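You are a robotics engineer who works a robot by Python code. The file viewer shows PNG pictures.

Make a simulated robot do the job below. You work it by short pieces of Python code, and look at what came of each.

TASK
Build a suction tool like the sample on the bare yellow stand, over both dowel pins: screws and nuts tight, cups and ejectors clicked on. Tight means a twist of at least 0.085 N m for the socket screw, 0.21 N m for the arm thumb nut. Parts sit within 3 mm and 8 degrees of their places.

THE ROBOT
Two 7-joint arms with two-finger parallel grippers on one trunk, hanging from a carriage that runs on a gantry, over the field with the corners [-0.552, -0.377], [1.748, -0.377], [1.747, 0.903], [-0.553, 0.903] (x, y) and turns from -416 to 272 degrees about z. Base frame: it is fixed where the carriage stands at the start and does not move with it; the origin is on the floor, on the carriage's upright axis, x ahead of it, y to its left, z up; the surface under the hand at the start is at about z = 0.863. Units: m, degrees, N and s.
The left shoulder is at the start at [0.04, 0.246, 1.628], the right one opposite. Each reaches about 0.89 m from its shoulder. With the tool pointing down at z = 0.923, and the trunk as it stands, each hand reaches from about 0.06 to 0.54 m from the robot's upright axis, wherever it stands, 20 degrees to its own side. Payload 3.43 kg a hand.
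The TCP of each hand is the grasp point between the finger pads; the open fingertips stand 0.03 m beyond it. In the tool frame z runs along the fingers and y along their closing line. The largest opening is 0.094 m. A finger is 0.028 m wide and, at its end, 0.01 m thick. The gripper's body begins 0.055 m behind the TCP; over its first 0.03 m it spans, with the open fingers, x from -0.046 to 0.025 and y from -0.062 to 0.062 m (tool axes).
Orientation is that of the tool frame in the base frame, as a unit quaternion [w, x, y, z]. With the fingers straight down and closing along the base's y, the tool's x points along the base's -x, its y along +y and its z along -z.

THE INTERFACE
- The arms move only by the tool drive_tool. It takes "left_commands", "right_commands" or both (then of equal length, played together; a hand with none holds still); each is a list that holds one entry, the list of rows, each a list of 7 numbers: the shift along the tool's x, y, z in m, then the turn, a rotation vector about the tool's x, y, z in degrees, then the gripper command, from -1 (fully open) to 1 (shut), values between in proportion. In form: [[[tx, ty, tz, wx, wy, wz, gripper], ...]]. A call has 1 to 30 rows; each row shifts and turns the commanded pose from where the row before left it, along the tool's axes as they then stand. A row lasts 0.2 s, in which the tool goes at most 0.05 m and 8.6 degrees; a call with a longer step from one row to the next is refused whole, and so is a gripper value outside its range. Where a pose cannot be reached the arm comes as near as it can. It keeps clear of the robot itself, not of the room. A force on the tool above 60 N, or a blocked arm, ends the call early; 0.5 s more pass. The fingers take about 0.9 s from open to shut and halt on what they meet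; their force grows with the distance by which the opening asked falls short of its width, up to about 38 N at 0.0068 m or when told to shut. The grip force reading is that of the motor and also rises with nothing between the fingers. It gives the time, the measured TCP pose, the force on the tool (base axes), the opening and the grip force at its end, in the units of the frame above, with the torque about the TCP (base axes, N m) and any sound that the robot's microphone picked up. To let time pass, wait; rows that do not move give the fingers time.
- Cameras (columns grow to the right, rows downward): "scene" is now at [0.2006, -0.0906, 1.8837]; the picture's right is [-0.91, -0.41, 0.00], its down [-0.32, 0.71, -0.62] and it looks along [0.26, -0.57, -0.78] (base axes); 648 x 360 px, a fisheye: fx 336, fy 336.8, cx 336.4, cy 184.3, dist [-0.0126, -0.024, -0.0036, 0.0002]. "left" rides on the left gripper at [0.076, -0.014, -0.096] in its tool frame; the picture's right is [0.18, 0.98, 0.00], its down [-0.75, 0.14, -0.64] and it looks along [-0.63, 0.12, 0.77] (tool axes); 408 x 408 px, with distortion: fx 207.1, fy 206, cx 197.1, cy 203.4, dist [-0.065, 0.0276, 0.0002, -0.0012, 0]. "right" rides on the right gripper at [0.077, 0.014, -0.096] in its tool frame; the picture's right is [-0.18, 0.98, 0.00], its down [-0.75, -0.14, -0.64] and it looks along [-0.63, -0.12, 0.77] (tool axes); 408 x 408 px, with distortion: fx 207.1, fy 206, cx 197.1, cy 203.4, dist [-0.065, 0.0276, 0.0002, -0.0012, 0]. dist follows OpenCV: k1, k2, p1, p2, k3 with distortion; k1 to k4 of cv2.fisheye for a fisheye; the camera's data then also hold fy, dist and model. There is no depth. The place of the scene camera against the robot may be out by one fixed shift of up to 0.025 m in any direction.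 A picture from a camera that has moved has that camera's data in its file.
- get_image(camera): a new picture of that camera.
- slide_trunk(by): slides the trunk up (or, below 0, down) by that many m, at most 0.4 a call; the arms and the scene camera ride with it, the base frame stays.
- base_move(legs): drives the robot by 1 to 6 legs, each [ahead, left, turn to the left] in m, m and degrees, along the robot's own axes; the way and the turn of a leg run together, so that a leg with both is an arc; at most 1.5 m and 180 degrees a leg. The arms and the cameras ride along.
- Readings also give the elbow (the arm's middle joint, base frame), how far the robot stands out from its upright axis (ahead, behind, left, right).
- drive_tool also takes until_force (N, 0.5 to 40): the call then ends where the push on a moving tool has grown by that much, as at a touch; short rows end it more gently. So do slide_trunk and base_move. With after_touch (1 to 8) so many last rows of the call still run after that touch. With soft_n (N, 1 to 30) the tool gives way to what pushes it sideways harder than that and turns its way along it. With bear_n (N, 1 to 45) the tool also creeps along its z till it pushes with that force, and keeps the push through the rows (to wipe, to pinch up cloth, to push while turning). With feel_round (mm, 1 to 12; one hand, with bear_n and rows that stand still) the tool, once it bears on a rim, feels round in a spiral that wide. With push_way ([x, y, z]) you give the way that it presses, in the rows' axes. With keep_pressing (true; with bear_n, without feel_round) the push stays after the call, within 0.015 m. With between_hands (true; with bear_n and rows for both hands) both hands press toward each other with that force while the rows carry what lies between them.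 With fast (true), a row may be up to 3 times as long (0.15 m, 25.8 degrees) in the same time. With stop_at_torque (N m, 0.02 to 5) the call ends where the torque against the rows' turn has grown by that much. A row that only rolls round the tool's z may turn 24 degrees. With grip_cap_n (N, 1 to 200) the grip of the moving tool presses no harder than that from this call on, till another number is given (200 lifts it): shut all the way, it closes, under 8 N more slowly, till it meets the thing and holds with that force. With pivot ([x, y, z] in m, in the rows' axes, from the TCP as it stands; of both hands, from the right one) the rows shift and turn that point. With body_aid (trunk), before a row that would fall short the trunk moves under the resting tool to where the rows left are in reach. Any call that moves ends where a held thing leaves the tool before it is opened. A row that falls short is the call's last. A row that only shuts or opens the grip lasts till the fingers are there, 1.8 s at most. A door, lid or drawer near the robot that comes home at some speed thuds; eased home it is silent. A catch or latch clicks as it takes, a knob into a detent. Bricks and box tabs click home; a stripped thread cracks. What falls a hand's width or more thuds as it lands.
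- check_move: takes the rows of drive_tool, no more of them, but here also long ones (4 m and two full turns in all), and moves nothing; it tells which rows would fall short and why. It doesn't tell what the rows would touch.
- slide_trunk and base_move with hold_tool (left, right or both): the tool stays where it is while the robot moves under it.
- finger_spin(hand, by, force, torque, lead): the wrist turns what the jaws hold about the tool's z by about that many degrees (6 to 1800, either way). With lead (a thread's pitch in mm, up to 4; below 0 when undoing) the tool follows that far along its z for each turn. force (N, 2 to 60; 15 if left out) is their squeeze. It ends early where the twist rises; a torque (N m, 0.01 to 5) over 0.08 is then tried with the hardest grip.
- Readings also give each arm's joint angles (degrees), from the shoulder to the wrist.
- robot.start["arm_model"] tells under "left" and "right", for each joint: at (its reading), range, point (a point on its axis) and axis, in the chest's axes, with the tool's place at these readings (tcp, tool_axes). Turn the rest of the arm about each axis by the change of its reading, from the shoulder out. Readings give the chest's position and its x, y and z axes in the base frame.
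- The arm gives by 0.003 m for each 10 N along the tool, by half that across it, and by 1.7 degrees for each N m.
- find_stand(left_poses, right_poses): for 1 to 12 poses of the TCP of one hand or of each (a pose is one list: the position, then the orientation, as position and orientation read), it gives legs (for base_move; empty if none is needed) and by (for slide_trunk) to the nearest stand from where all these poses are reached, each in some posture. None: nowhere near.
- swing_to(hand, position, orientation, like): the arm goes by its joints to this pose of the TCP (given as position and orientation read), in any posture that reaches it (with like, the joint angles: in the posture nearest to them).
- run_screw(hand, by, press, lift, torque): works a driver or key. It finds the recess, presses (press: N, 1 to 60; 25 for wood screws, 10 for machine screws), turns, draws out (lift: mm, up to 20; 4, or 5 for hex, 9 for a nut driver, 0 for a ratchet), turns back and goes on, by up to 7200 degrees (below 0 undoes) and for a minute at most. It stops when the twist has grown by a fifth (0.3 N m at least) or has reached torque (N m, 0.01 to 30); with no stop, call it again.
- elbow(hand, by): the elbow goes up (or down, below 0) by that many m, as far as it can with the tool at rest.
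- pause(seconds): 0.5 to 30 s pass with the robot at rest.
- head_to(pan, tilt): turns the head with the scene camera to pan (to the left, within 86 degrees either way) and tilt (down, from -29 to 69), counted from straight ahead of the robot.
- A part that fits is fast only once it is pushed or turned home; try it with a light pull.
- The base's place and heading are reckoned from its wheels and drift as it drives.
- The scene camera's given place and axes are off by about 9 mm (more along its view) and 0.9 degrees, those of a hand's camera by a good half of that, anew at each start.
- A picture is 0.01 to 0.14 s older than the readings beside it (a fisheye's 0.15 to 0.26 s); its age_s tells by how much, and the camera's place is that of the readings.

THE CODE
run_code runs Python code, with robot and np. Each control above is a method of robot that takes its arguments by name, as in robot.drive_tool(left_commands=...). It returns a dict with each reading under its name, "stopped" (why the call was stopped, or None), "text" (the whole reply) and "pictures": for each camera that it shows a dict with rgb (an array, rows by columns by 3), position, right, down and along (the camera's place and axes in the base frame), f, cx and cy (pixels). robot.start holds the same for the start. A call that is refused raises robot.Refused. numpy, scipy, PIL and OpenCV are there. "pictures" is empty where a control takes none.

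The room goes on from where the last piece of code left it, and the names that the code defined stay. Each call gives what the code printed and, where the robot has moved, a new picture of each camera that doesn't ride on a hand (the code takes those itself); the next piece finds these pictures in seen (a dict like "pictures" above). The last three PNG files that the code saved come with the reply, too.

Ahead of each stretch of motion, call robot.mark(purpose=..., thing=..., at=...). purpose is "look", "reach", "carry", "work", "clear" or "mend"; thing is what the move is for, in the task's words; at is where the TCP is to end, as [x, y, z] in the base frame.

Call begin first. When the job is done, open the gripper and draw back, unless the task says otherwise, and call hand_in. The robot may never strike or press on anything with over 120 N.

Request:
begin()

```text
The code runs in /workdir/runs/start0.
time_s: 0.0
left_position: [0.5395, -0.0297, 1.2172]
left_orientation: [0.0, 0.001, 1.0, 0.0]
left_wrist_force: [0.0, 0.2, -0.7]
left_torque: [-0.01, 0.03, 0.01]
left_grip_width: 0.0939
left_finger_force: 0.1
left_joint angles: [31.0, -14.5, -31.1, 68.0, 22.2, -102.5, 12.0]
left_elbow: [0.2286, 0.1451, 1.3635]
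right_position: [0.4715, -0.4275, 1.1463]
right_orientation: [0.0, 0.0, 1.0, 0.0]
right_wrist_force: [0.8, 0.0, -0.9]
right_torque: [0.0, 0.03, 0.03]
right_grip_width: 0.094
right_finger_force: 0.0
right_joint angles: [11.9, 4.9, 22.4, 87.1, -0.3, -100.0, -22.7]
right_elbow: [0.1409, -0.2903, 1.3053]
trunk travel left (down, up): [-0.781, 0.0]
robot x, y, heading: [0.0005, -0.0005, 0.3]
stands out: [0.585, 0.094, 0.316, 0.49]
chest position: [-0.0001, -0.0001, 1.6273]
chest axes: [[1.0, 0.0, 0.0], [0.0, 1.0, 0.0], [0.0, 0.0, 1.0]]
head pan, tilt: [-65.8, 51.4]
at 0 s; pictures: scene
```

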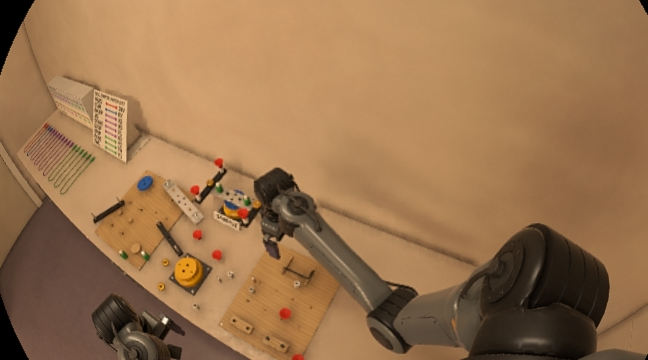

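```python
import numpy as np, cv2
from PIL import Image
print(robot.start.keys())
print(robot.start['pictures'].keys())
for c in ['scene','left','right']:
    r=robot.get_image(camera=c)
    p=r['pictures'][c]
    print({k:v for k,v in p.items() if k!='rgb'})
    im=Image.fromarray(p['rgb'])
    if c=='scene':
        im=im.crop((60,130,360,360)).resize((1500,1150),Image.LANCZOS)
    else: im=im.resize((1020,1020),Image.LANCZOS)
    im.save(f'{c}.png')
print(robot.start['arm_model'])
```

```text
dict_keys(['stopped', 'text', 'time_s', 'left_position', 'left_orientation', 'left_wrist_force', 'left_torque', 'left_grip_width', 'left_finger_force', 'left_joint angles', 'left_elbow', 'right_position', 'right_orientation', 'right_wrist_force', 'right_torque', 'right_grip_width', 'right_finger_force', 'right_joint angles', 'right_elbow', 'trunk travel left (down, up)', 'robot x, y, heading', 'stands out', 'chest position', 'chest axes', 'head pan, tilt', 'pictures', 'arm_model'])
dict_keys(['scene', 'right', 'left'])
{'position': array([ 0.2006, -0.0906,  1.8837]), 'right': array([-0.9124, -0.4094,  0.    ]), 'down': array([-0.3199,  0.7129, -0.624 ]), 'along': array([ 0.2554, -0.5693, -0.7814]), 'f': 336.0, 'cx': 336.4, 'cy': 184.3, 'fy': 336.8, 'dist': array([-0.0126, -0.024 , -0.0036,  0.0002]), 'model': 'fisheye', 'age_s': 0.233}
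{'position': array([ 0.4621, -0.0442,  1.3148]), 'right': array([-1.837e-01,  9.830e-01, -5.000e-04]), 'down': array([0.7532, 0.1411, 0.6424]), 'along': array([ 0.6316,  0.1177, -0.7663]), 'f': 207.1, 'cx': 197.1, 'cy': 203.4, 'fy': 206.0, 'dist': array([-0.065 ,  0.0276,  0.0002, -0.0012,  0.    ]), 'model': 'radial', 'age_s': 0.085}
{'position': array([ 0.3951, -0.413 ,  1.2436]), 'right': array([1.851e-01, 9.827e-01, 2.000e-04]), 'down': array([ 0.7535, -0.1421,  0.6421]), 'along': array([ 0.631 , -0.1186, -0.7667]), 'f': 207.1, 'cx': 197.1, 'cy': 203.4, 'fy': 206.0, 'dist': array([-0.065 ,  0.0276,  0.0002, -0.0012,  0.    ]), 'model': 'radial', 'age_s': 0.068}
{'left': {'at': [31.05, -14.53, -31.05, 67.96, 22.17, -102.52, 11.99], 'range': [[-66.0, 170.0], [-23.0, 147.0], [-147.0, 147.0], [2.0, 144.0], [-84.0, 84.0], [-115.0, 115.0], [-172.0, 172.0]], 'point': [[0.04, 0.1732, 0.0], [0.04, 0.2462, 0.0], [0.0907, 0.2207, -0.0843], [0.23, 0.1456, -0.2637], [0.4647, -0.0135, -0.2373], [0.5394, -0.0293, -0.2203], [0.5394, -0.0293, -0.2753]], 'axis': [[0.0, -1.0, 0.0], [0.8567, 0.0, 0.5158], [-0.4993, 0.2508, 0.8293], [-0.5527, -0.8293, -0.082], [-0.2124, 0.0451, 0.9761], [-0.2078, -0.9782, 0.0], [-0.0003, 0.0, 1.0]], 'slides': [False, False, False, False, False, False, False], 'tcp': [0.5394, -0.0293, -0.4103], 'tool_axes': [[-1.0, 0.0, -0.0003], [0.0, 1.0, 0.0], [0.0003, 0.0, -1.0]]}, 'right': {'at': [11.91, 4.94, 22.43, 87.11, -0.29, -99.99, -22.67], 'range': [[-66.0, 170.0], [-23.0, 147.0], [-147.0, 147.0], [2.0, 144.0], [-84.0, 84.0], [-115.0, 115.0], [-172.0, 172.0]], 'point': [[0.04, -0.1732, 0.0], [0.04, -0.2462, 0.0], [0.0609, -0.2549, -0.0991], [0.1378, -0.2873, -0.3233], [0.3994, -0.3981, -0.3049], [0.4705, -0.4277, -0.2914], [0.4705, -0.4277, -0.3464]], 'axis':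 [[0.0, -1.0, 0.0], [-0.9785, 0.0, -0.2064], [0.2057, -0.0862, -0.9748], [-0.3898, -0.9209, -0.0008], [0.1602, -0.0669, -0.9848], [-0.3853, -0.9228, 0.0], [0.0, -0.0001, -1.0]], 'slides': [False, False, False, False, False, False, False], 'tcp': [0.4705, -0.4277, -0.4814], 'tool_axes': [[-1.0, 0.0, 0.0], [0.0, 1.0, -0.0001], [0.0, -0.0001, -1.0]]}}
at 0 s; pictures: scene.png, left.png, right.png
```

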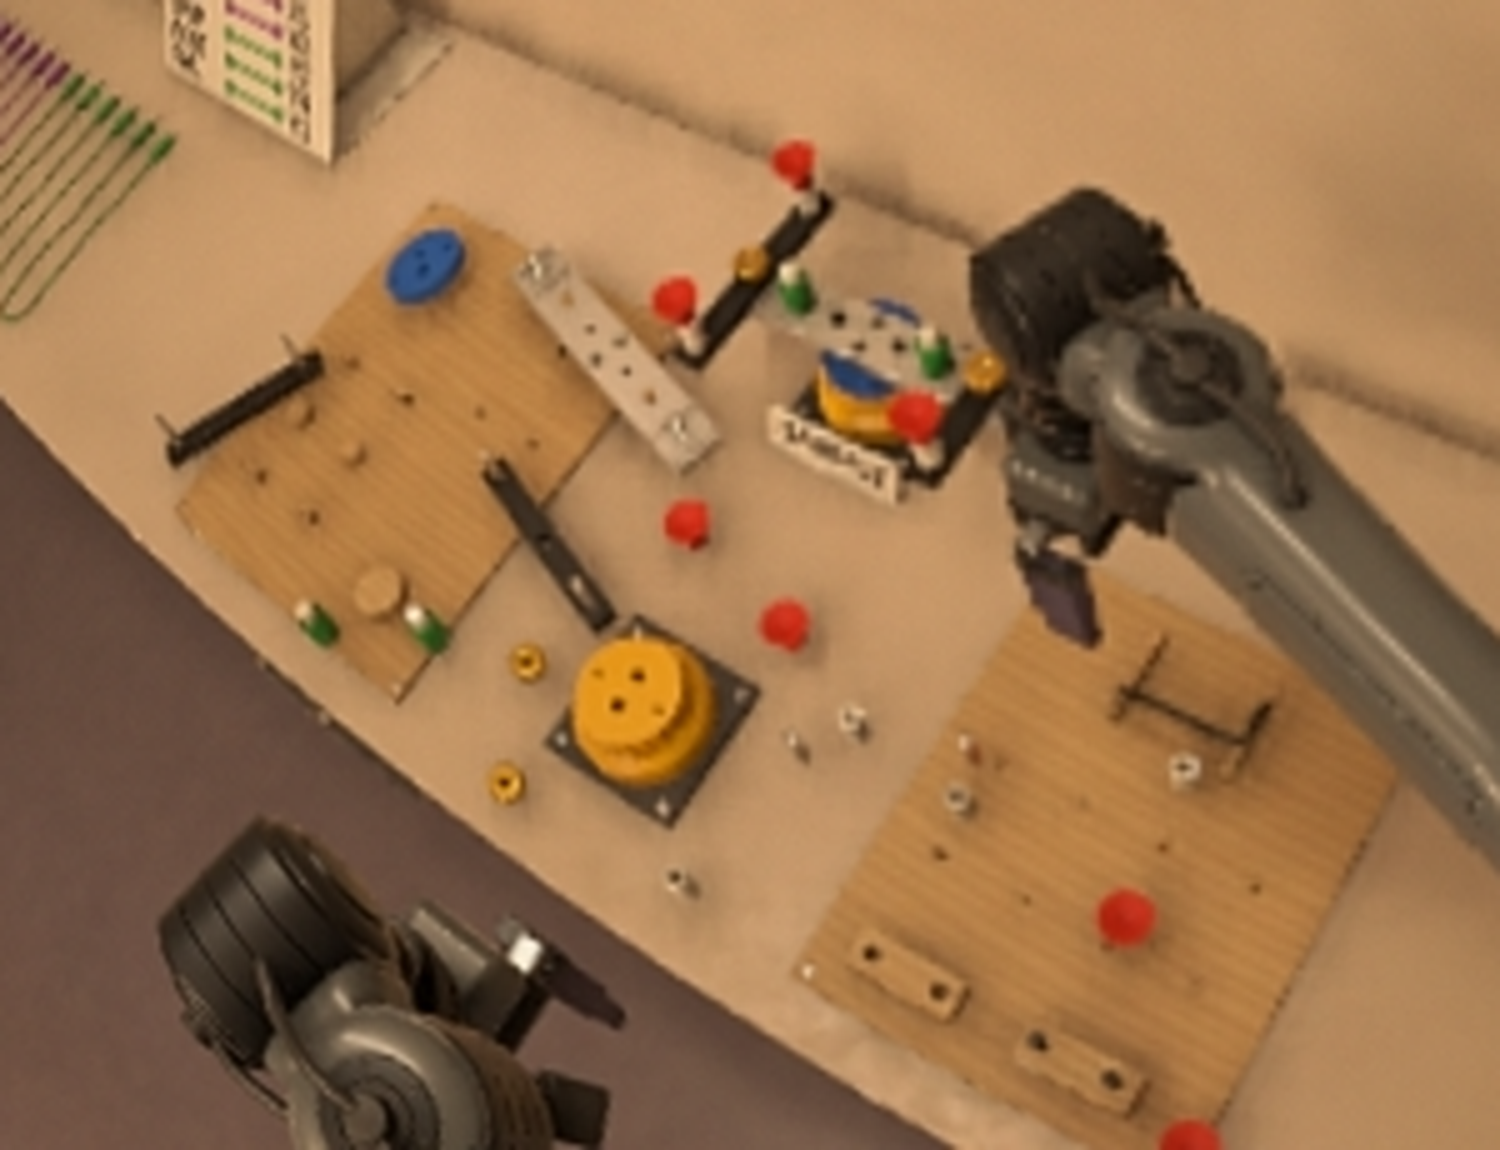

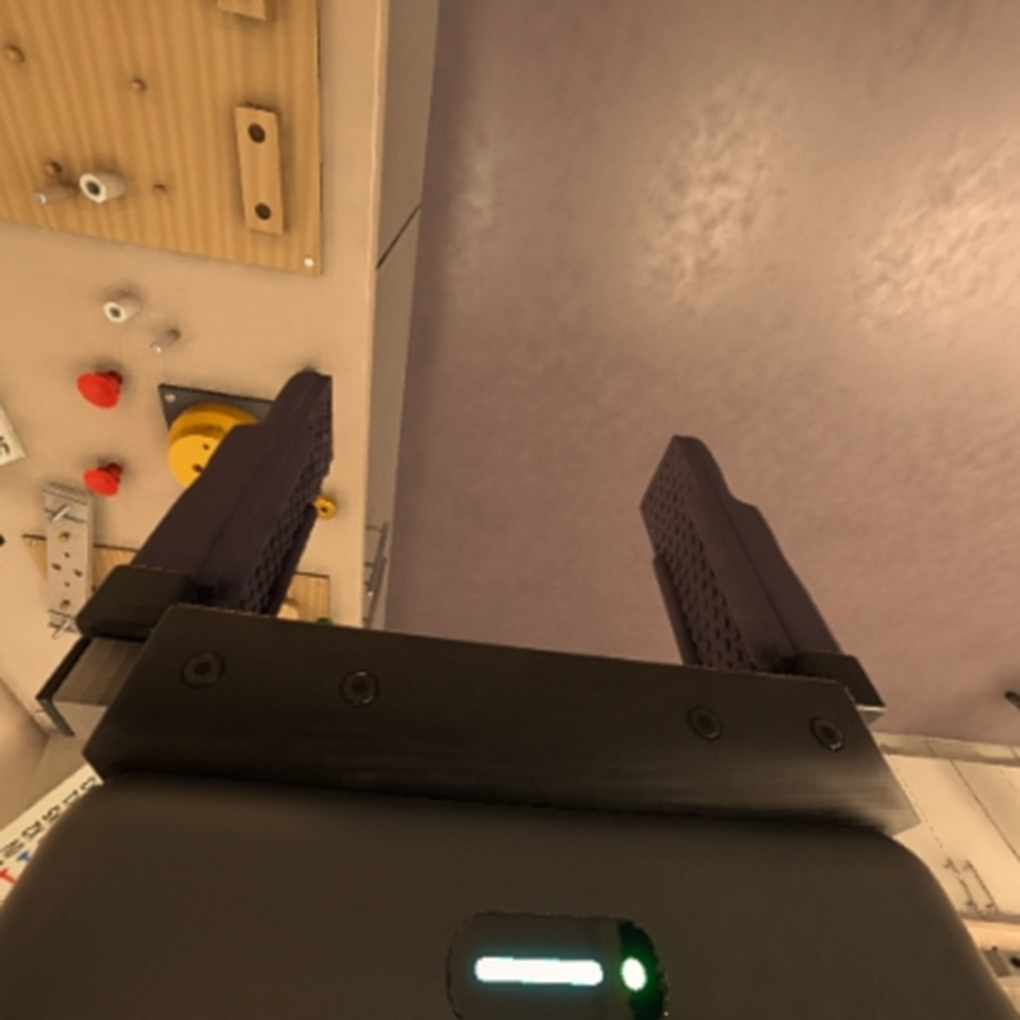

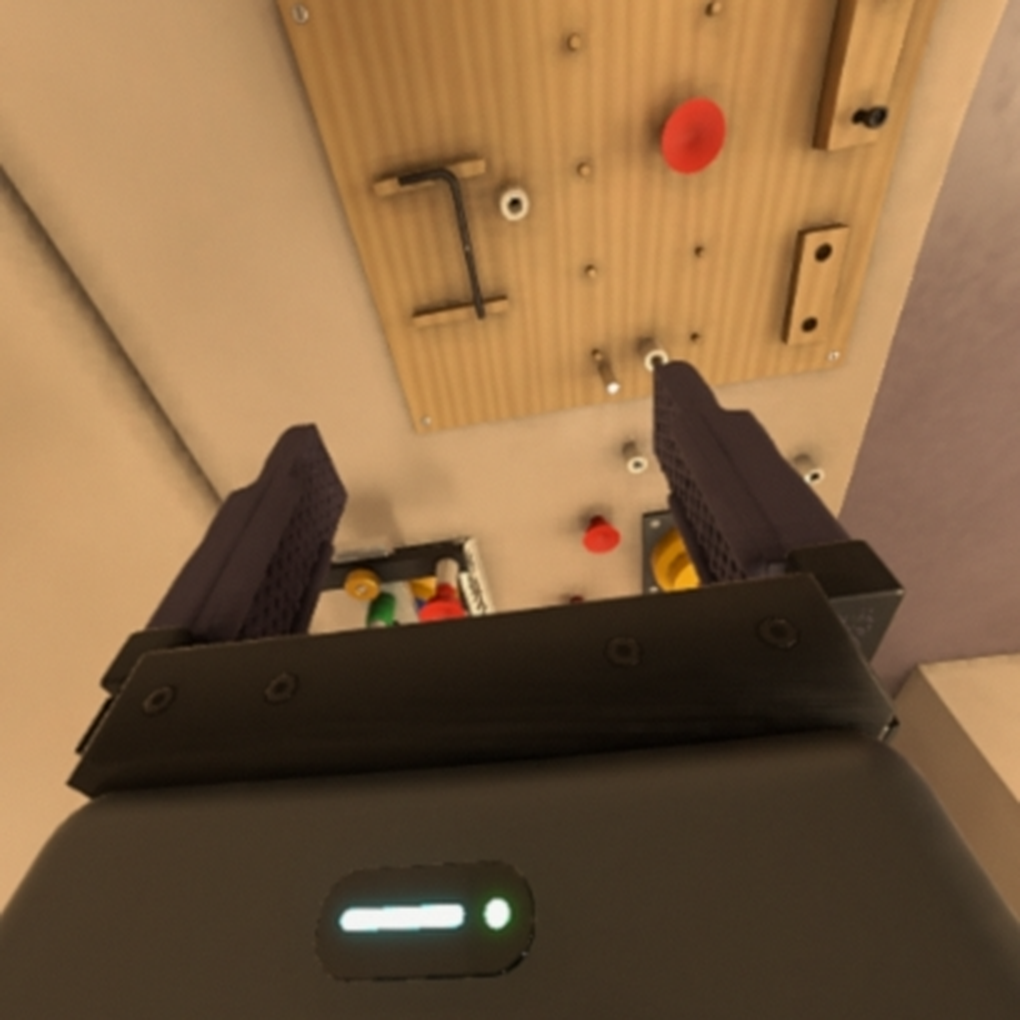

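```python
from scipy.spatial.transform import Rotation as Rot
def camR(p): return np.array([p['right'],p['down'],p['along']])
def proj(p,P):
    P=np.atleast_2d(np.asarray(P,float))
    Q=(P-p['position'])@camR(p).T
    x=Q[:,0]/Q[:,2]; y=Q[:,1]/Q[:,2]
    d=p['dist']
    if p['model']=='fisheye':
        r=np.hypot(Q[:,0],Q[:,1]); th=np.arctan2(r,Q[:,2])
        td=th*(1+d[0]*th**2+d[1]*th**4+d[2]*th**6+d[3]*th**8)
        s=td/np.maximum(r,1e-12)
        u=Q[:,0]*s; v=Q[:,1]*s
    else:
        r2=x*x+y*y; k=1+d[0]*r2+d[1]*r2**2+d[4]*r2**3
        u=x*k+2*d[2]*x*y+d[3]*(r2+2*x*x); v=y*k+d[2]*(r2+2*y*y)+2*d[3]*x*y
        bad=(Q[:,2]<=0)|(r2>4); u=np.where(bad,-99,u); v=np.where(bad,-99,v)
    return np.c_[u*p['f']+p['cx'],v*p['fy']+p['cy']]
def ray(p,uv):
    K=np.array([[p['f'],0,p['cx']],[0,p['fy'],p['cy']],[0,0,1.]])
    pt=np.array(uv,float).reshape(-1,1,2)
    if p['model']=='fisheye': n=cv2.fisheye.undistortPoints(pt,K,np.array(p['dist'],float)).reshape(-1,2)
    else: n=cv2.undistortPointsIter(pt,K,np.array(p['dist'],float),None,None,(3,100,1e-10)).reshape(-1,2)
    d=np.c_[n,np.ones(len(n))]@camR(p)
    d/=np.linalg.norm(d,axis=1)[:,None]
    return d[0] if len(d)==1 else d
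def onz(p,uv,z):
    d=ray(p,uv); return p['position']+d*(z-p['position'][2])/d[2]
def tri(obs):
    A=np.zeros((3,3)); b=np.zeros(3)
    for p,uv in obs:
        d=ray(p,uv); M=np.eye(3)-np.outer(d,d); A+=M; b+=M@p['position']
    X=np.linalg.solve(A,b)
    return X,[np.round(proj(p,X)[0]-uv,1) for p,uv in obs]
def ortho(p,x0,x1,y0,y1,z,res=0.001,grid=0.05,name=None):
    # picture: x to the right, y up
    xs=np.arange(x0,x1,res); ys=np.arange(y1,y0,-res)
    X,Y=np.meshgrid(xs,ys); P=np.c_[X.ravel(),Y.ravel(),np.full(X.size,z)]
    uv=proj(p,P).astype(np.float32).reshape(X.shape+(2,))
    im=cv2.remap(p['rgb'],uv[...,0],uv[...,1],cv2.INTER_CUBIC)
    im=np.ascontiguousarray(im)
    if grid:
        for gx in np.arange(np.ceil(x0/grid)*grid,x1,grid):
            c=int(round((gx-x0)/res)); cv2.line(im,(c,0),(c,12),(0,255,255),1); cv2.putText(im,f'{gx:.3f}'.rstrip('0'),(c+2,24),0,0.4,(0,255,255),1)
            for gy in np.arange(np.ceil(y0/grid)*grid,y1,grid):
                r=int(round((y1-gy)/res)); cv2.drawMarker(im,(c,r),(0,255,255),0,6,1)
        for gy in np.arange(np.ceil(y0/grid)*grid,y1,grid):
            r=int(round((y1-gy)/res)); cv2.putText(im,f'{gy:.3f}'.rstrip('0'),(2,r-2),0,0.4,(0,255,255),1)
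    if name: Image.fromarray(im).save(name)
    return im
def crop(p,u0,v0,u1,v1,s,name,ticks=10):
    im=cv2.resize(p['rgb'][v0:v1,u0:u1],None,fx=s,fy=s,interpolation=cv2.INTER_CUBIC)
    im=np.ascontiguousarray(im)
    if ticks:
        for u in range((u0//ticks+1)*ticks,u1,ticks):
            c=int((u-u0+.5)*s); cv2.line(im,(c,0),(c,8),(0,255,255),1); cv2.putText(im,str(u),(c-12,20),0,0.38,(0,255,255),1)
        for v in range((v0//ticks+1)*ticks,v1,ticks):
            c=int((v-v0+.5)*s); cv2.line(im,(0,c),(8,c),(0,255,255),1); cv2.putText(im,str(v),(10,c+4),0,0.38,(0,255,255),1)
    if name: Image.fromarray(im).save(name)
    return im
def pic(c): return robot.get_image(camera=c)['pictures'][c]
S0=pic('scene'); L0=pic('left'); R0=pic('right')
ortho(S0,0.2,1.3,-0.75,-0.1,0.863,res=0.0007,name='o.png');
```

```text
at 0 s; pictures: o.png
```

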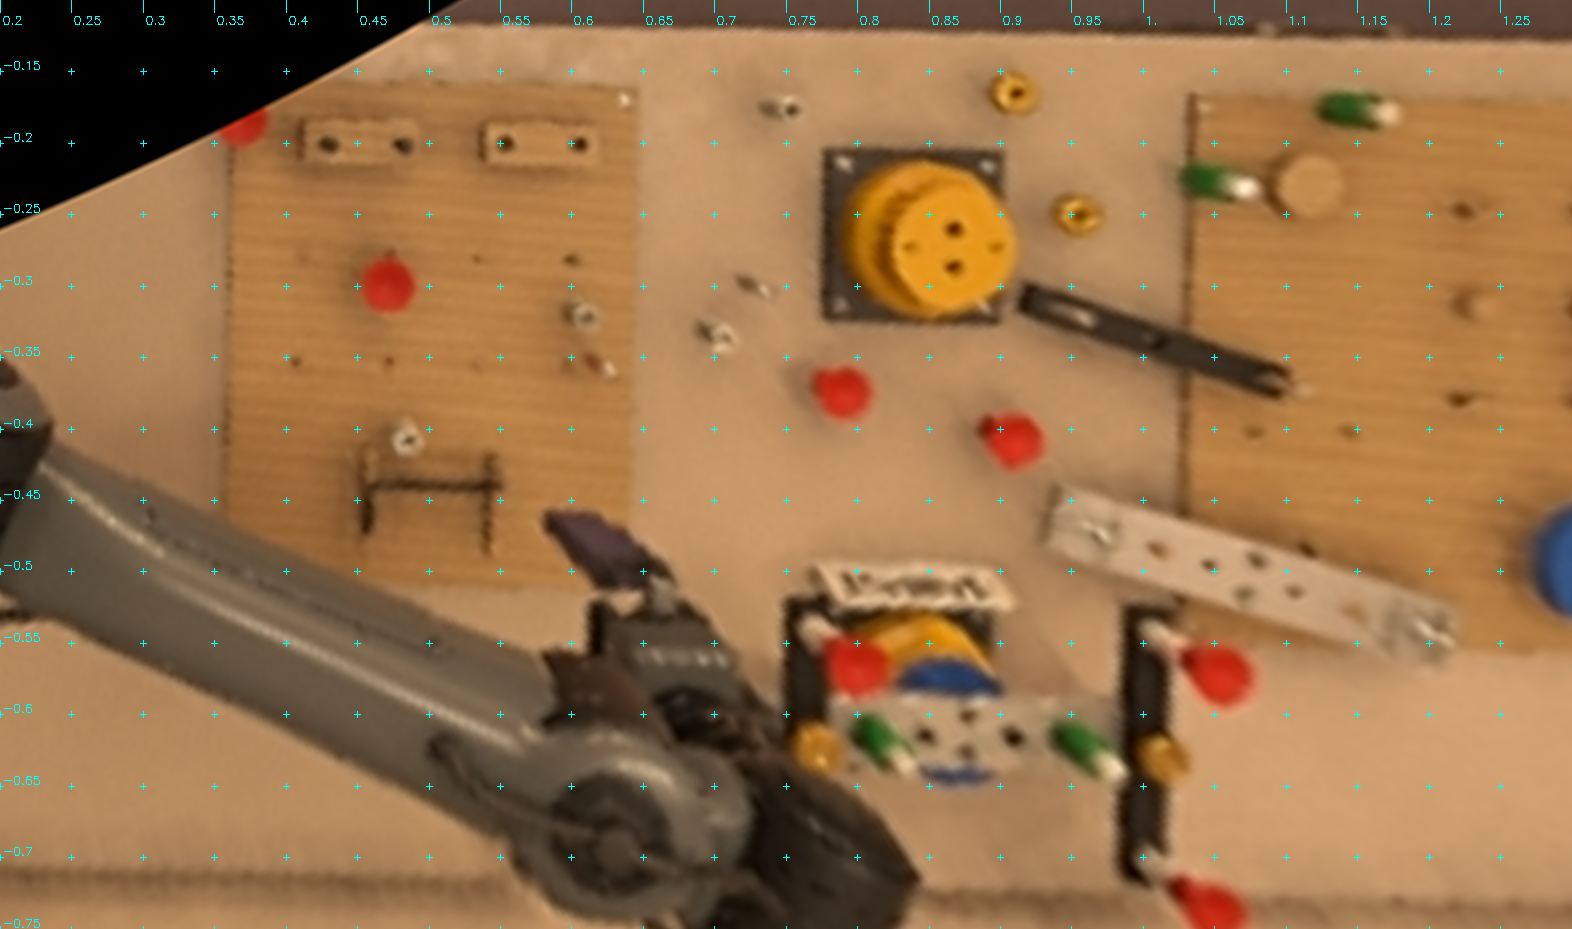

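```python
from scipy.optimize import least_squares
AM=robot.start['arm_model']
def fk(side,q):
    m=AM[side]; R=np.eye(3); t=np.zeros(3); pts=[]
    for i in range(7):
        a=np.array(m['axis'][i]); a=a/np.linalg.norm(a); p=np.array(m['point'][i])
        pts.append(R@p+t)
        Ri=Rot.from_rotvec(a*np.radians(q[i]-m['at'][i])).as_matrix()
        t=R@(p-Ri@p)+t; R=R@Ri
    return R@np.array(m['tcp'])+t, R@np.array(m['tool_axes']).T, np.array(pts)
def ik(side,P,R,chest,head,q0=None,w=1e-4):
    C=Rot.from_euler('z',head,degrees=True).as_matrix()
    Pc=C.T@(np.array(P)-chest); Rc=C.T@R
    m=AM[side]; lo,hi=np.array(m['range']).T
    q0=np.clip(np.array(m['at'] if q0 is None else q0,float),lo+2.1,hi-2.1)
    def f(q):
        p,r,_=fk(side,q)
        return np.r_[(p-Pc)*10,Rot.from_matrix(r@Rc.T).as_rotvec()*2,w*(q-q0)]
    s=least_squares(f,q0,bounds=(lo+2,hi-2))
    return s.x, np.linalg.norm(s.fun[:3])/10, np.degrees(np.linalg.norm(s.fun[3:6])/2)
def Rdown(yaw):
    # fingers down; yaw 0 = as at the start (tool x = -X); yaw turns about +Z
    return Rot.from_euler('z',yaw,degrees=True).as_matrix()@np.diag([-1.,1,-1])
for ry,cz in [(0.05,1.63),(0.05,1.45),(0.1,1.45),(0.1,1.35),(0.05,1.35)]:
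    print(ry,cz)
    for side,P in [('left',(1.29,-0.49,0.91)),('left',(1.36,-0.2,0.91)),('left',(0.84,-0.265,0.95)),('left',(0.84,-0.265,1.1)),('left',(0.72,-0.35,1.0)),('left',(0.84,-0.5,1.1)),('right',(0.84,-0.265,0.95)),('right',(0.96,-0.35,1.0)),('right',(0.37,-0.18,0.91)),('right',(0.5,-0.44,0.91))]:
        q,e,a=ik(side,P,Rdown(-90),np.array([0.86,ry,cz]),-90)
        print('  ',side,P,np.round(q),round(e,4),round(a,1))
ortho(S0,0.9,1.9,-0.8,-0.05,0.875,res=0.0008,name='o.png');
```

```text
0.05 1.63
   left (1.29, -0.49, 0.91) [ 37.  12.  16.  10.  -0. -43. -20.] 0.0355 6.0
   left (1.36, -0.2, 0.91) [ -9.  10.  35.  63. -26. -59. -12.] 0.0 0.0
   left (0.84, -0.265, 0.95) [ -1.  -9. -38.  64.  22. -68.  18.] 0.0 0.0
   left (0.84, -0.265, 1.1) [  2.   2. -52.  95.  31. -95.  22.] 0.0 0.0
   left (0.72, -0.35, 1.0) [ 28. -21. -48.  32. -19. -64.  69.] 0.0002 0.1
   left (0.84, -0.5, 1.1) [ 32. -18. -22.  45.  15. -81.  13.] 0.0 0.0
   right (0.84, -0.265, 0.95) [ -6. -12. -29.  68.  32. -65.  -2.] 0.0 0.0
   right (0.96, -0.35, 1.0) [ 16. -21. -37.  46.  20. -70.  22.] 0.0 0.0
   right (0.37, -0.18, 0.91) [ -8.   1.  45.  68. -14. -62. -32.] 0.0 0.0
   right (0.5, -0.44, 0.91) [ 35.   8.  12.  10.   0. -46. -14.] 0.0013 0.2
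0.05 1.45
   left (1.29, -0.49, 0.91) [ 24.   9.  18.  60.  -1. -86. -20.] 0.0 0.0
   left (1.36, -0.2, 0.91) [ -7.  -8.  50. 104.  -1. -93. -50.] 0.0 0.0
   left (0.84, -0.265, 0.95) [   4.    4.  -54.  100.   30. -100.   25.] 0.0 0.0
   left (0.84, -0.265, 1.1) [   0.   -0.  -44.  121.   -0. -113.   44.] 0.0164 8.2
   left (0.72, -0.35, 1.0) [  20.  -17.  -52.   74.   29. -101.   25.] 0.0 0.0
   left (0.84, -0.5, 1.1) [  35.  -13.  -31.   73.   22. -111.   12.] 0.0 0.0
   right (0.84, -0.265, 0.95) [  -3.    6.  -44.  106.   12. -100.   32.] 0.0 0.0
   right (0.96, -0.35, 1.0) [  16.  -12.  -48.   83.   17. -103.   32.] 0.0 0.0
   right (0.37, -0.18, 0.91) [ -8. -12.  54. 107.  -9. -93. -46.] 0.0 0.0
   right (0.5, -0.44, 0.91) [ 12.   3.  13.  79.   3. -91. -17.] 0.0 0.0
0.1 1.45
   left (1.29, -0.49, 0.91) [ 36.  12.  15.  41.  -3. -79. -15.] 0.0 0.0
   left (1.36, -0.2, 0.91) [ -4.  -4.  44.  99.  -1. -93. -44.] 0.0 0.0
   left (0.84, -0.265, 0.95) [   7.   -1.  -48.   93.   28. -100.   20.] 0.0 0.0
   left (0.84, -0.265, 1.1) [   5.   -4.  -39.  114.   -0. -113.   39.] 0.0154 7.4
   left (0.72, -0.35, 1.0) [ 24. -21. -43.  65.  18. -97.  29.] 0.0 0.0
   left (0.84, -0.5, 1.1) [  43.  -17.  -24.   57.   20. -104.   10.] 0.0 0.0
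   right (0.84, -0.265, 0.95) [   2.    1.  -39.   99.   14. -100.   26.] 0.0 0.0
   right (0.96, -0.35, 1.0) [  21.  -16.  -42.   73.   19. -100.   26.] 0.0 0.0
   right (0.37, -0.18, 0.91) [ -6.  -7.  47. 102.  -7. -93. -40.] 0.0 0.0
   right (0.5, -0.44, 0.91) [ 21.   4.  12.  66.   4. -88. -16.] 0.0 0.0
0.1 1.35
   left (1.29, -0.49, 0.91) [ 33.  10.  14.  62.   5. -97. -22.] 0.0 0.0
   left (1.36, -0.2, 0.91) [  -5.    1.   40.  112.   10. -109.  -49.] 0.0 0.0
   left (0.84, -0.265, 0.95) [   6.   -5.  -39.  107.    0. -113.   39.] 0.0025 1.2
   left (0.84, -0.265, 1.1) [   6.   -5.  -39.  125.   -0. -113.   39.] 0.0391 19.7
   left (0.72, -0.35, 1.0) [  30.  -20.  -47.   76.   26. -112.   25.] 0.0 0.0
   left (0.84, -0.5, 1.1) [  48.  -19.  -17.   65.    0. -113.   25.] 0.0105 2.1
   right (0.84, -0.265, 0.95) [   3.   -2.  -35.  112.    0. -113.   35.] 0.0037 1.8
   right (0.96, -0.35, 1.0) [  23.  -18.  -36.   85.    0. -113.   40.] 0.0029 1.0
   right (0.37, -0.18, 0.91) [  -4.   -5.   46.  116.   -2. -109.  -45.] 0.0 0.0
   right (0.5, -0.44, 0.91) [  21.    5.   11.   82.    2. -103.  -14.] 0.0 0.0
0.05 1.35
   left (1.29, -0.49, 0.91) [  24.    9.   16.   76.    7. -102.  -26.] 0.0 0.0
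   left (1.36, -0.2, 0.91) [  -9.   -4.   45.  118.   12. -109.  -56.] 0.0 0.0
   left (0.84, -0.265, 0.95) [   1.   -1.  -44.  114.    0. -113.   44.] 0.0041 2.0
   left (0.84, -0.265, 1.1) [   1.   -1.  -44.  133.   -0. -113.   44.] 0.0405 20.5
   left (0.72, -0.35, 1.0) [  19.  -20.  -44.   87.    0. -113.   47.] 0.0046 1.7
   left (0.84, -0.5, 1.1) [  36.  -17.  -22.   81.    0. -113.   28.] 0.0251 8.2
   right (0.84, -0.265, 0.95) [  -3.    2.  -39.  119.    0. -113.   39.] 0.0045 2.2
   right (0.96, -0.35, 1.0) [  16.  -15.  -42.   95.    0. -113.   44.] 0.0091 3.7
   right (0.37, -0.18, 0.91) [  -7.  -10.   52.  121.   -1. -109.  -52.] 0.0 0.0
   right (0.5, -0.44, 0.91) [  13.    4.   13.   93.    1. -106.  -15.] 0.0 0.0
at 0 s; pictures: o.png
```

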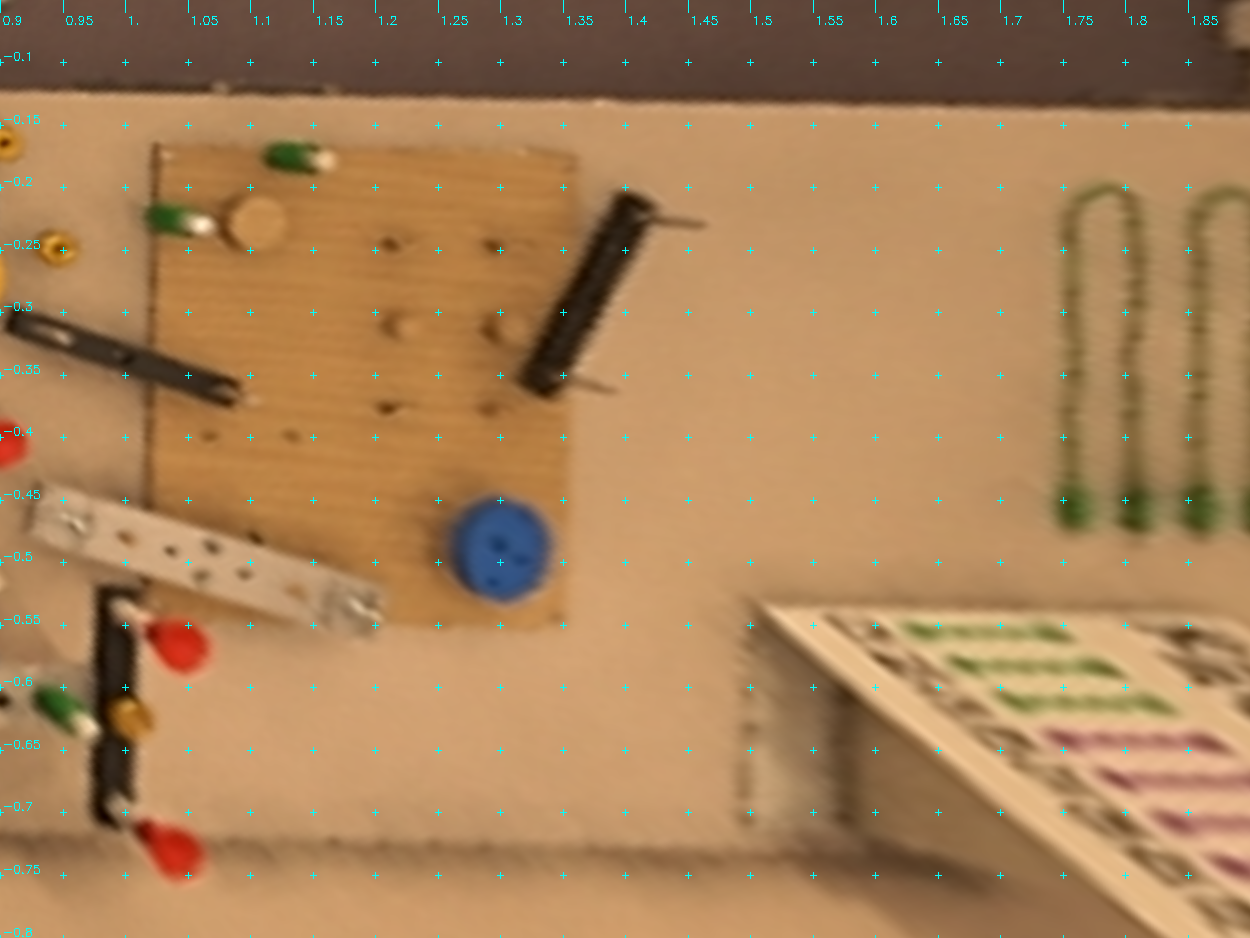

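```python
robot.mark(purpose="reach",thing="bare yellow stand",at=[0.84,-0.47,1.217])
r=robot.base_move(legs=[[0.628,0.738,-90]])
print(r['text'])
robot.mark(purpose="look",thing="sample and parts",at=r['left_position'])
r=robot.head_to(pan=0,tilt=69)
print(r['text'])
```

```text
time_s: 5.2
left_position: [0.8331, -0.4754, 1.2166]
left_orientation: [0.0, 0.712, 0.702, -0.001]
left_wrist_force: [-0.2, -0.6, -0.3]
left_torque: [0.03, 0.0, -0.02]
left_grip_width: 0.0939
left_finger_force: 0.0
left_joint angles: [31.0, -14.5, -31.0, 68.0, 22.2, -102.5, 12.0]
left_elbow: [1.0118, -0.1683, 1.3656]
right_position: [0.436, -0.4009, 1.1462]
right_orientation: [-0.001, 0.712, 0.702, -0.001]
right_wrist_force: [1.1, -0.5, 0.4]
right_torque: [-0.01, 0.0, 0.02]
right_grip_width: 0.094
right_finger_force: 0.1
right_joint angles: [11.9, 5.0, 22.4, 87.1, -0.3, -100.0, -22.7]
right_elbow: [0.5809, -0.071, 1.3048]
trunk travel left (down, up): [-0.781, 0.0]
robot x, y, heading: [0.87, 0.0612, -90.8]
stands out: [0.585, 0.094, 0.316, 0.49]
chest position: [0.8714, 0.0647, 1.6278]
chest axes: [[-0.0152, -0.9999, 0.0], [0.9999, -0.0152, 0.0001], [-0.0001, 0.0, 1.0]]
head pan, tilt: [-65.8, 51.4]
cut short: leg 1
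time_s: 6.9
left_position: [0.8333, -0.4756, 1.2166]
left_orientation: [0.0, 0.712, 0.702, -0.001]
left_wrist_force: [0.4, 0.6, -0.1]
left_torque: [-0.01, 0.02, 0.0]
left_grip_width: 0.0939
left_finger_force: 0.1
left_joint angles: [31.1, -14.5, -31.1, 68.0, 22.2, -102.5, 12.0]
left_elbow: [1.0118, -0.1683, 1.3656]
right_position: [0.4362, -0.401, 1.1463]
right_orientation: [-0.001, 0.712, 0.702, -0.001]
right_wrist_force: [0.6, -0.4, 1.1]
right_torque: [0.02, 0.0, 0.03]
right_grip_width: 0.094
right_finger_force: 0.1
right_joint angles: [11.9, 4.9, 22.4, 87.1, -0.3, -100.0, -22.7]
right_elbow: [0.5803, -0.0709, 1.3026]
trunk travel left (down, up): [-0.781, 0.0]
robot x, y, heading: [0.8702, 0.061, -90.8]
stands out: [0.585, 0.094, 0.316, 0.49]
chest position: [0.8716, 0.0645, 1.6278]
chest axes: [[-0.0154, -0.9999, 0.0], [0.9999, -0.0154, 0.0], [0.0, 0.0, 1.0]]
head pan, tilt: [-0.1, 68.7]
at 7 s; pictures: scene
```

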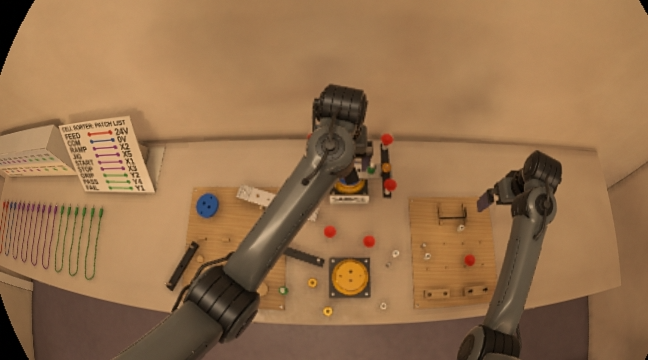

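```python
S1=pic('scene'); L1=pic('left'); R1=pic('right')
crop(L1,0,0,408,300,3.5,'l.png',20); crop(R1,0,0,408,300,3.5,'r.png',20); crop(S1,160,120,510,330,4.5,'s.png',20);
```

```text
at 7 s; pictures: l.png, r.png, s.png
```

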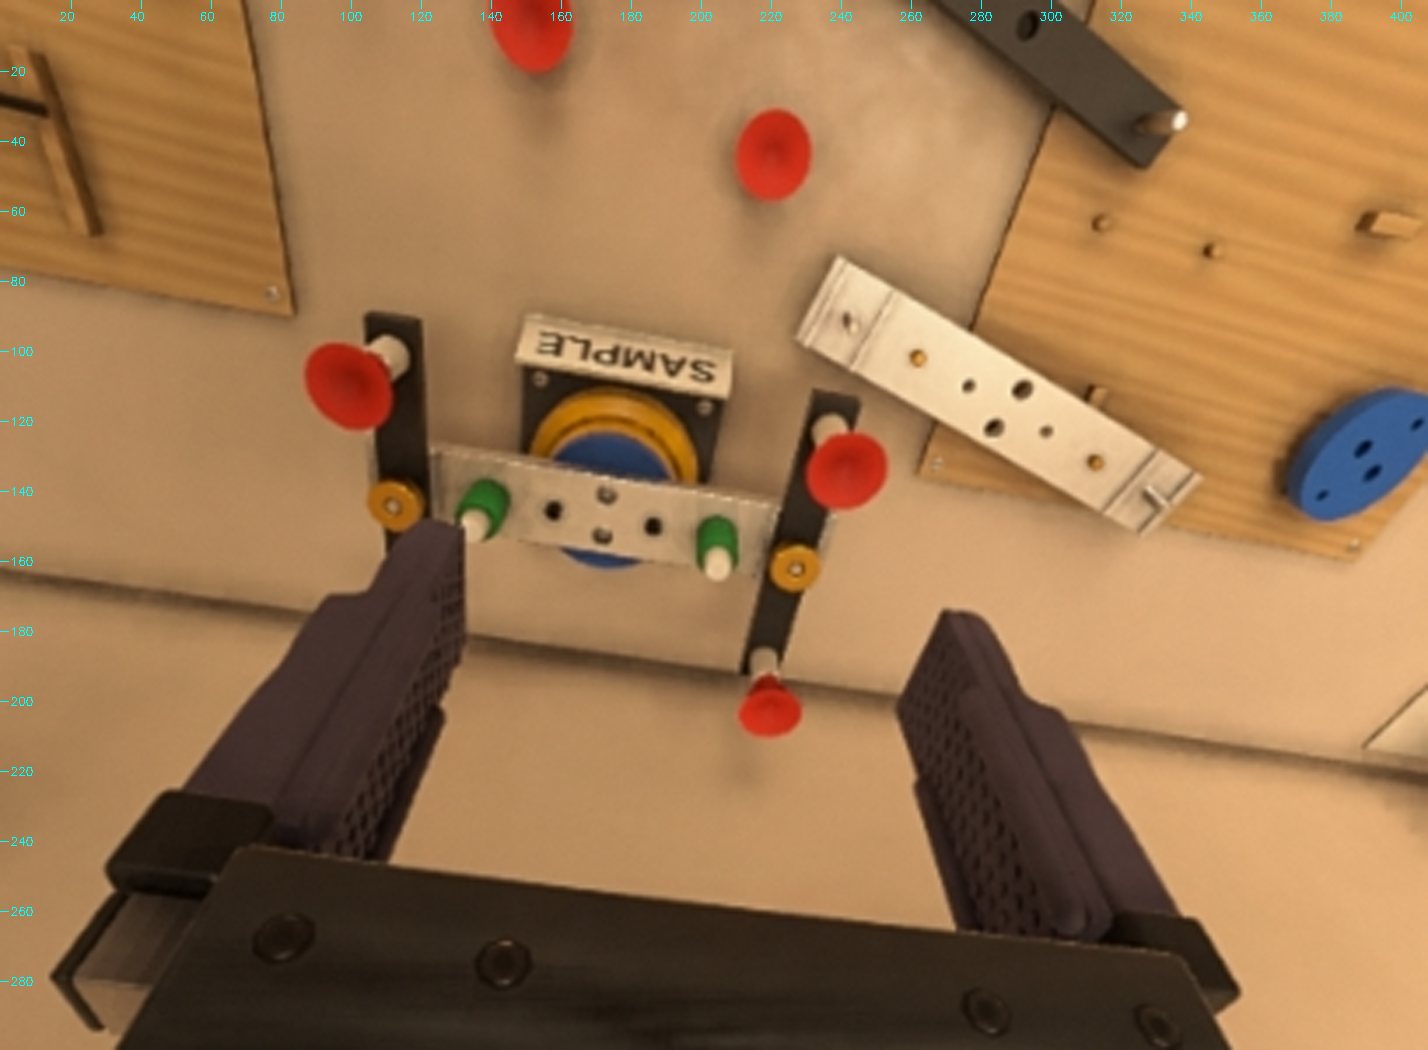

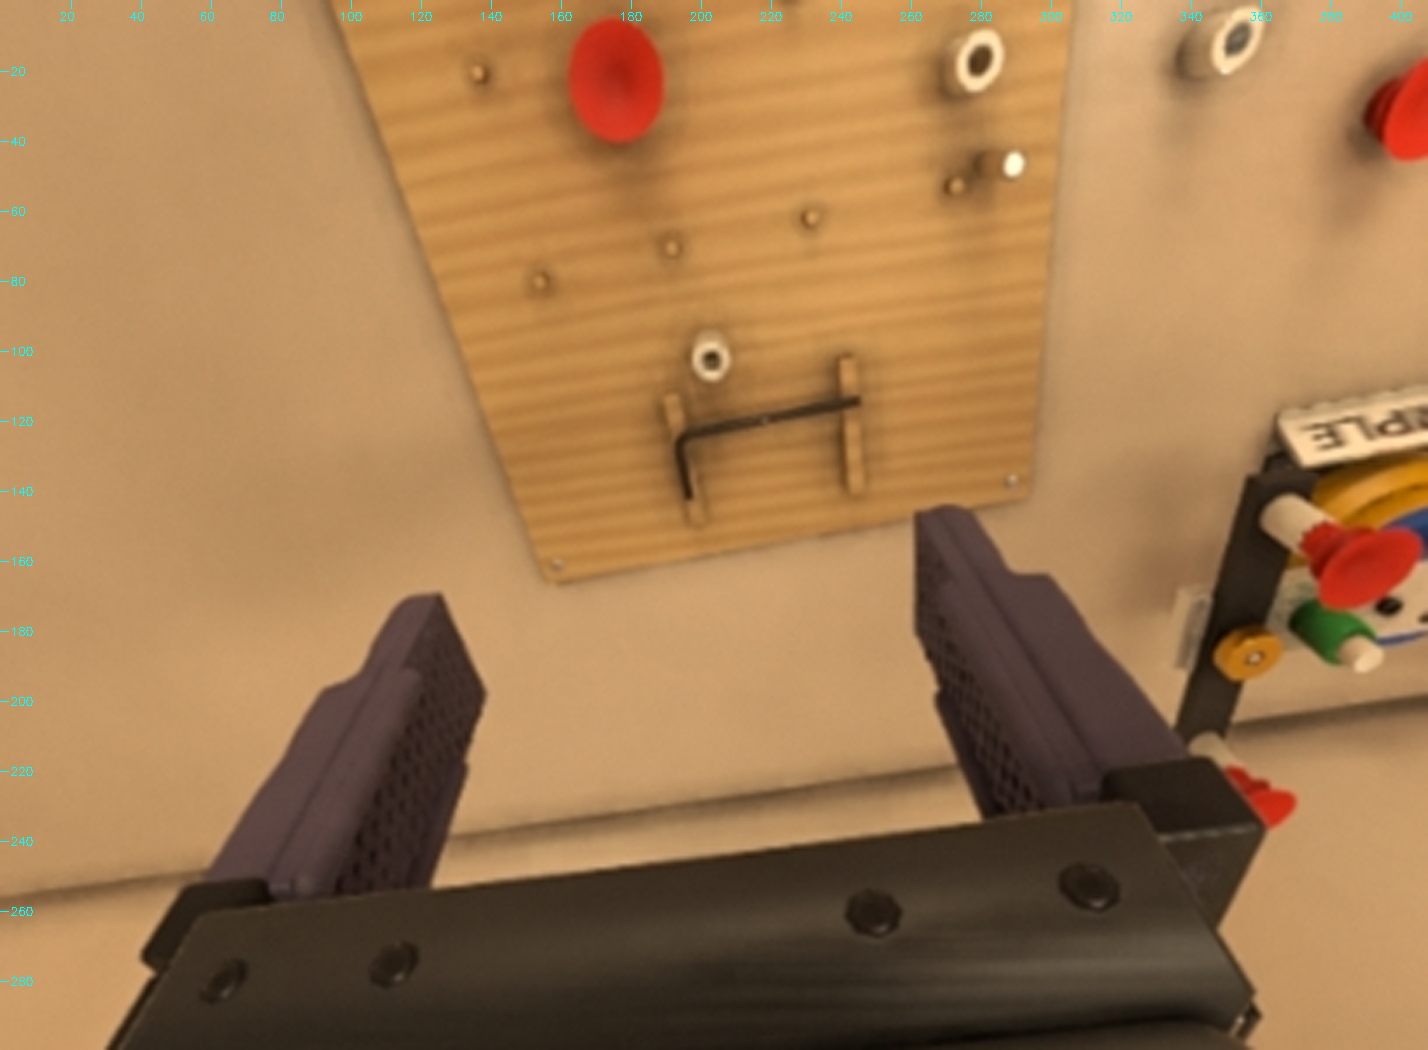

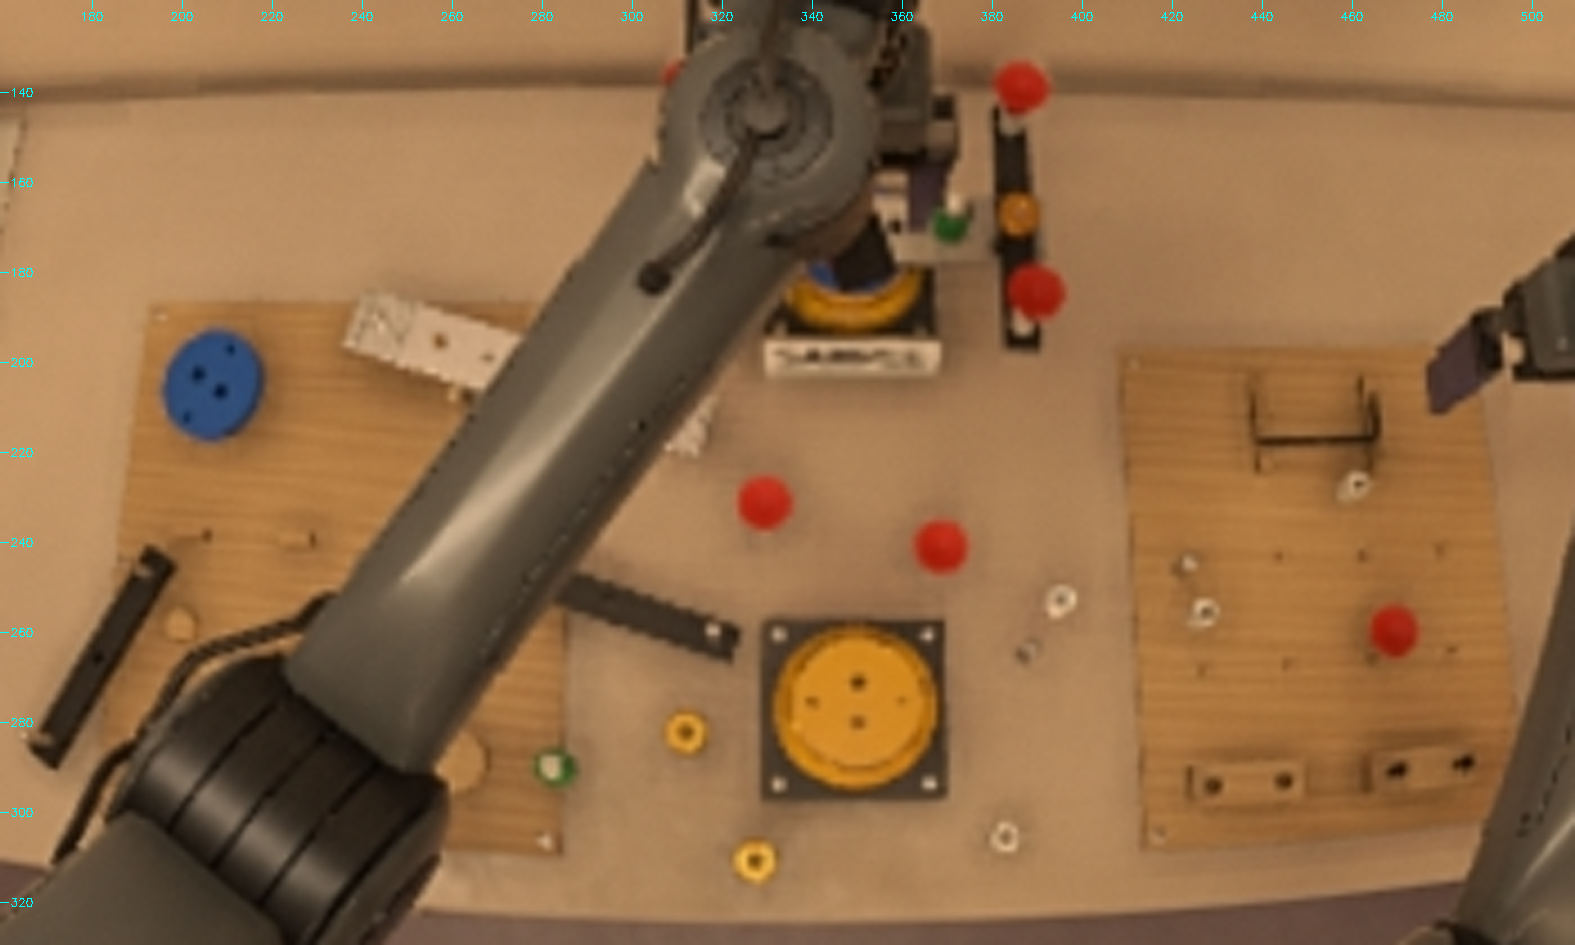

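```python
crop(L1,80,80,260,220,8,'l.png',10); crop(R1,320,110,408,250,9,'r.png',10); crop(L1,220,60,408,170,8,'s.png',10);
```

```text
at 7 s; pictures: l.png, r.png, s.png
```

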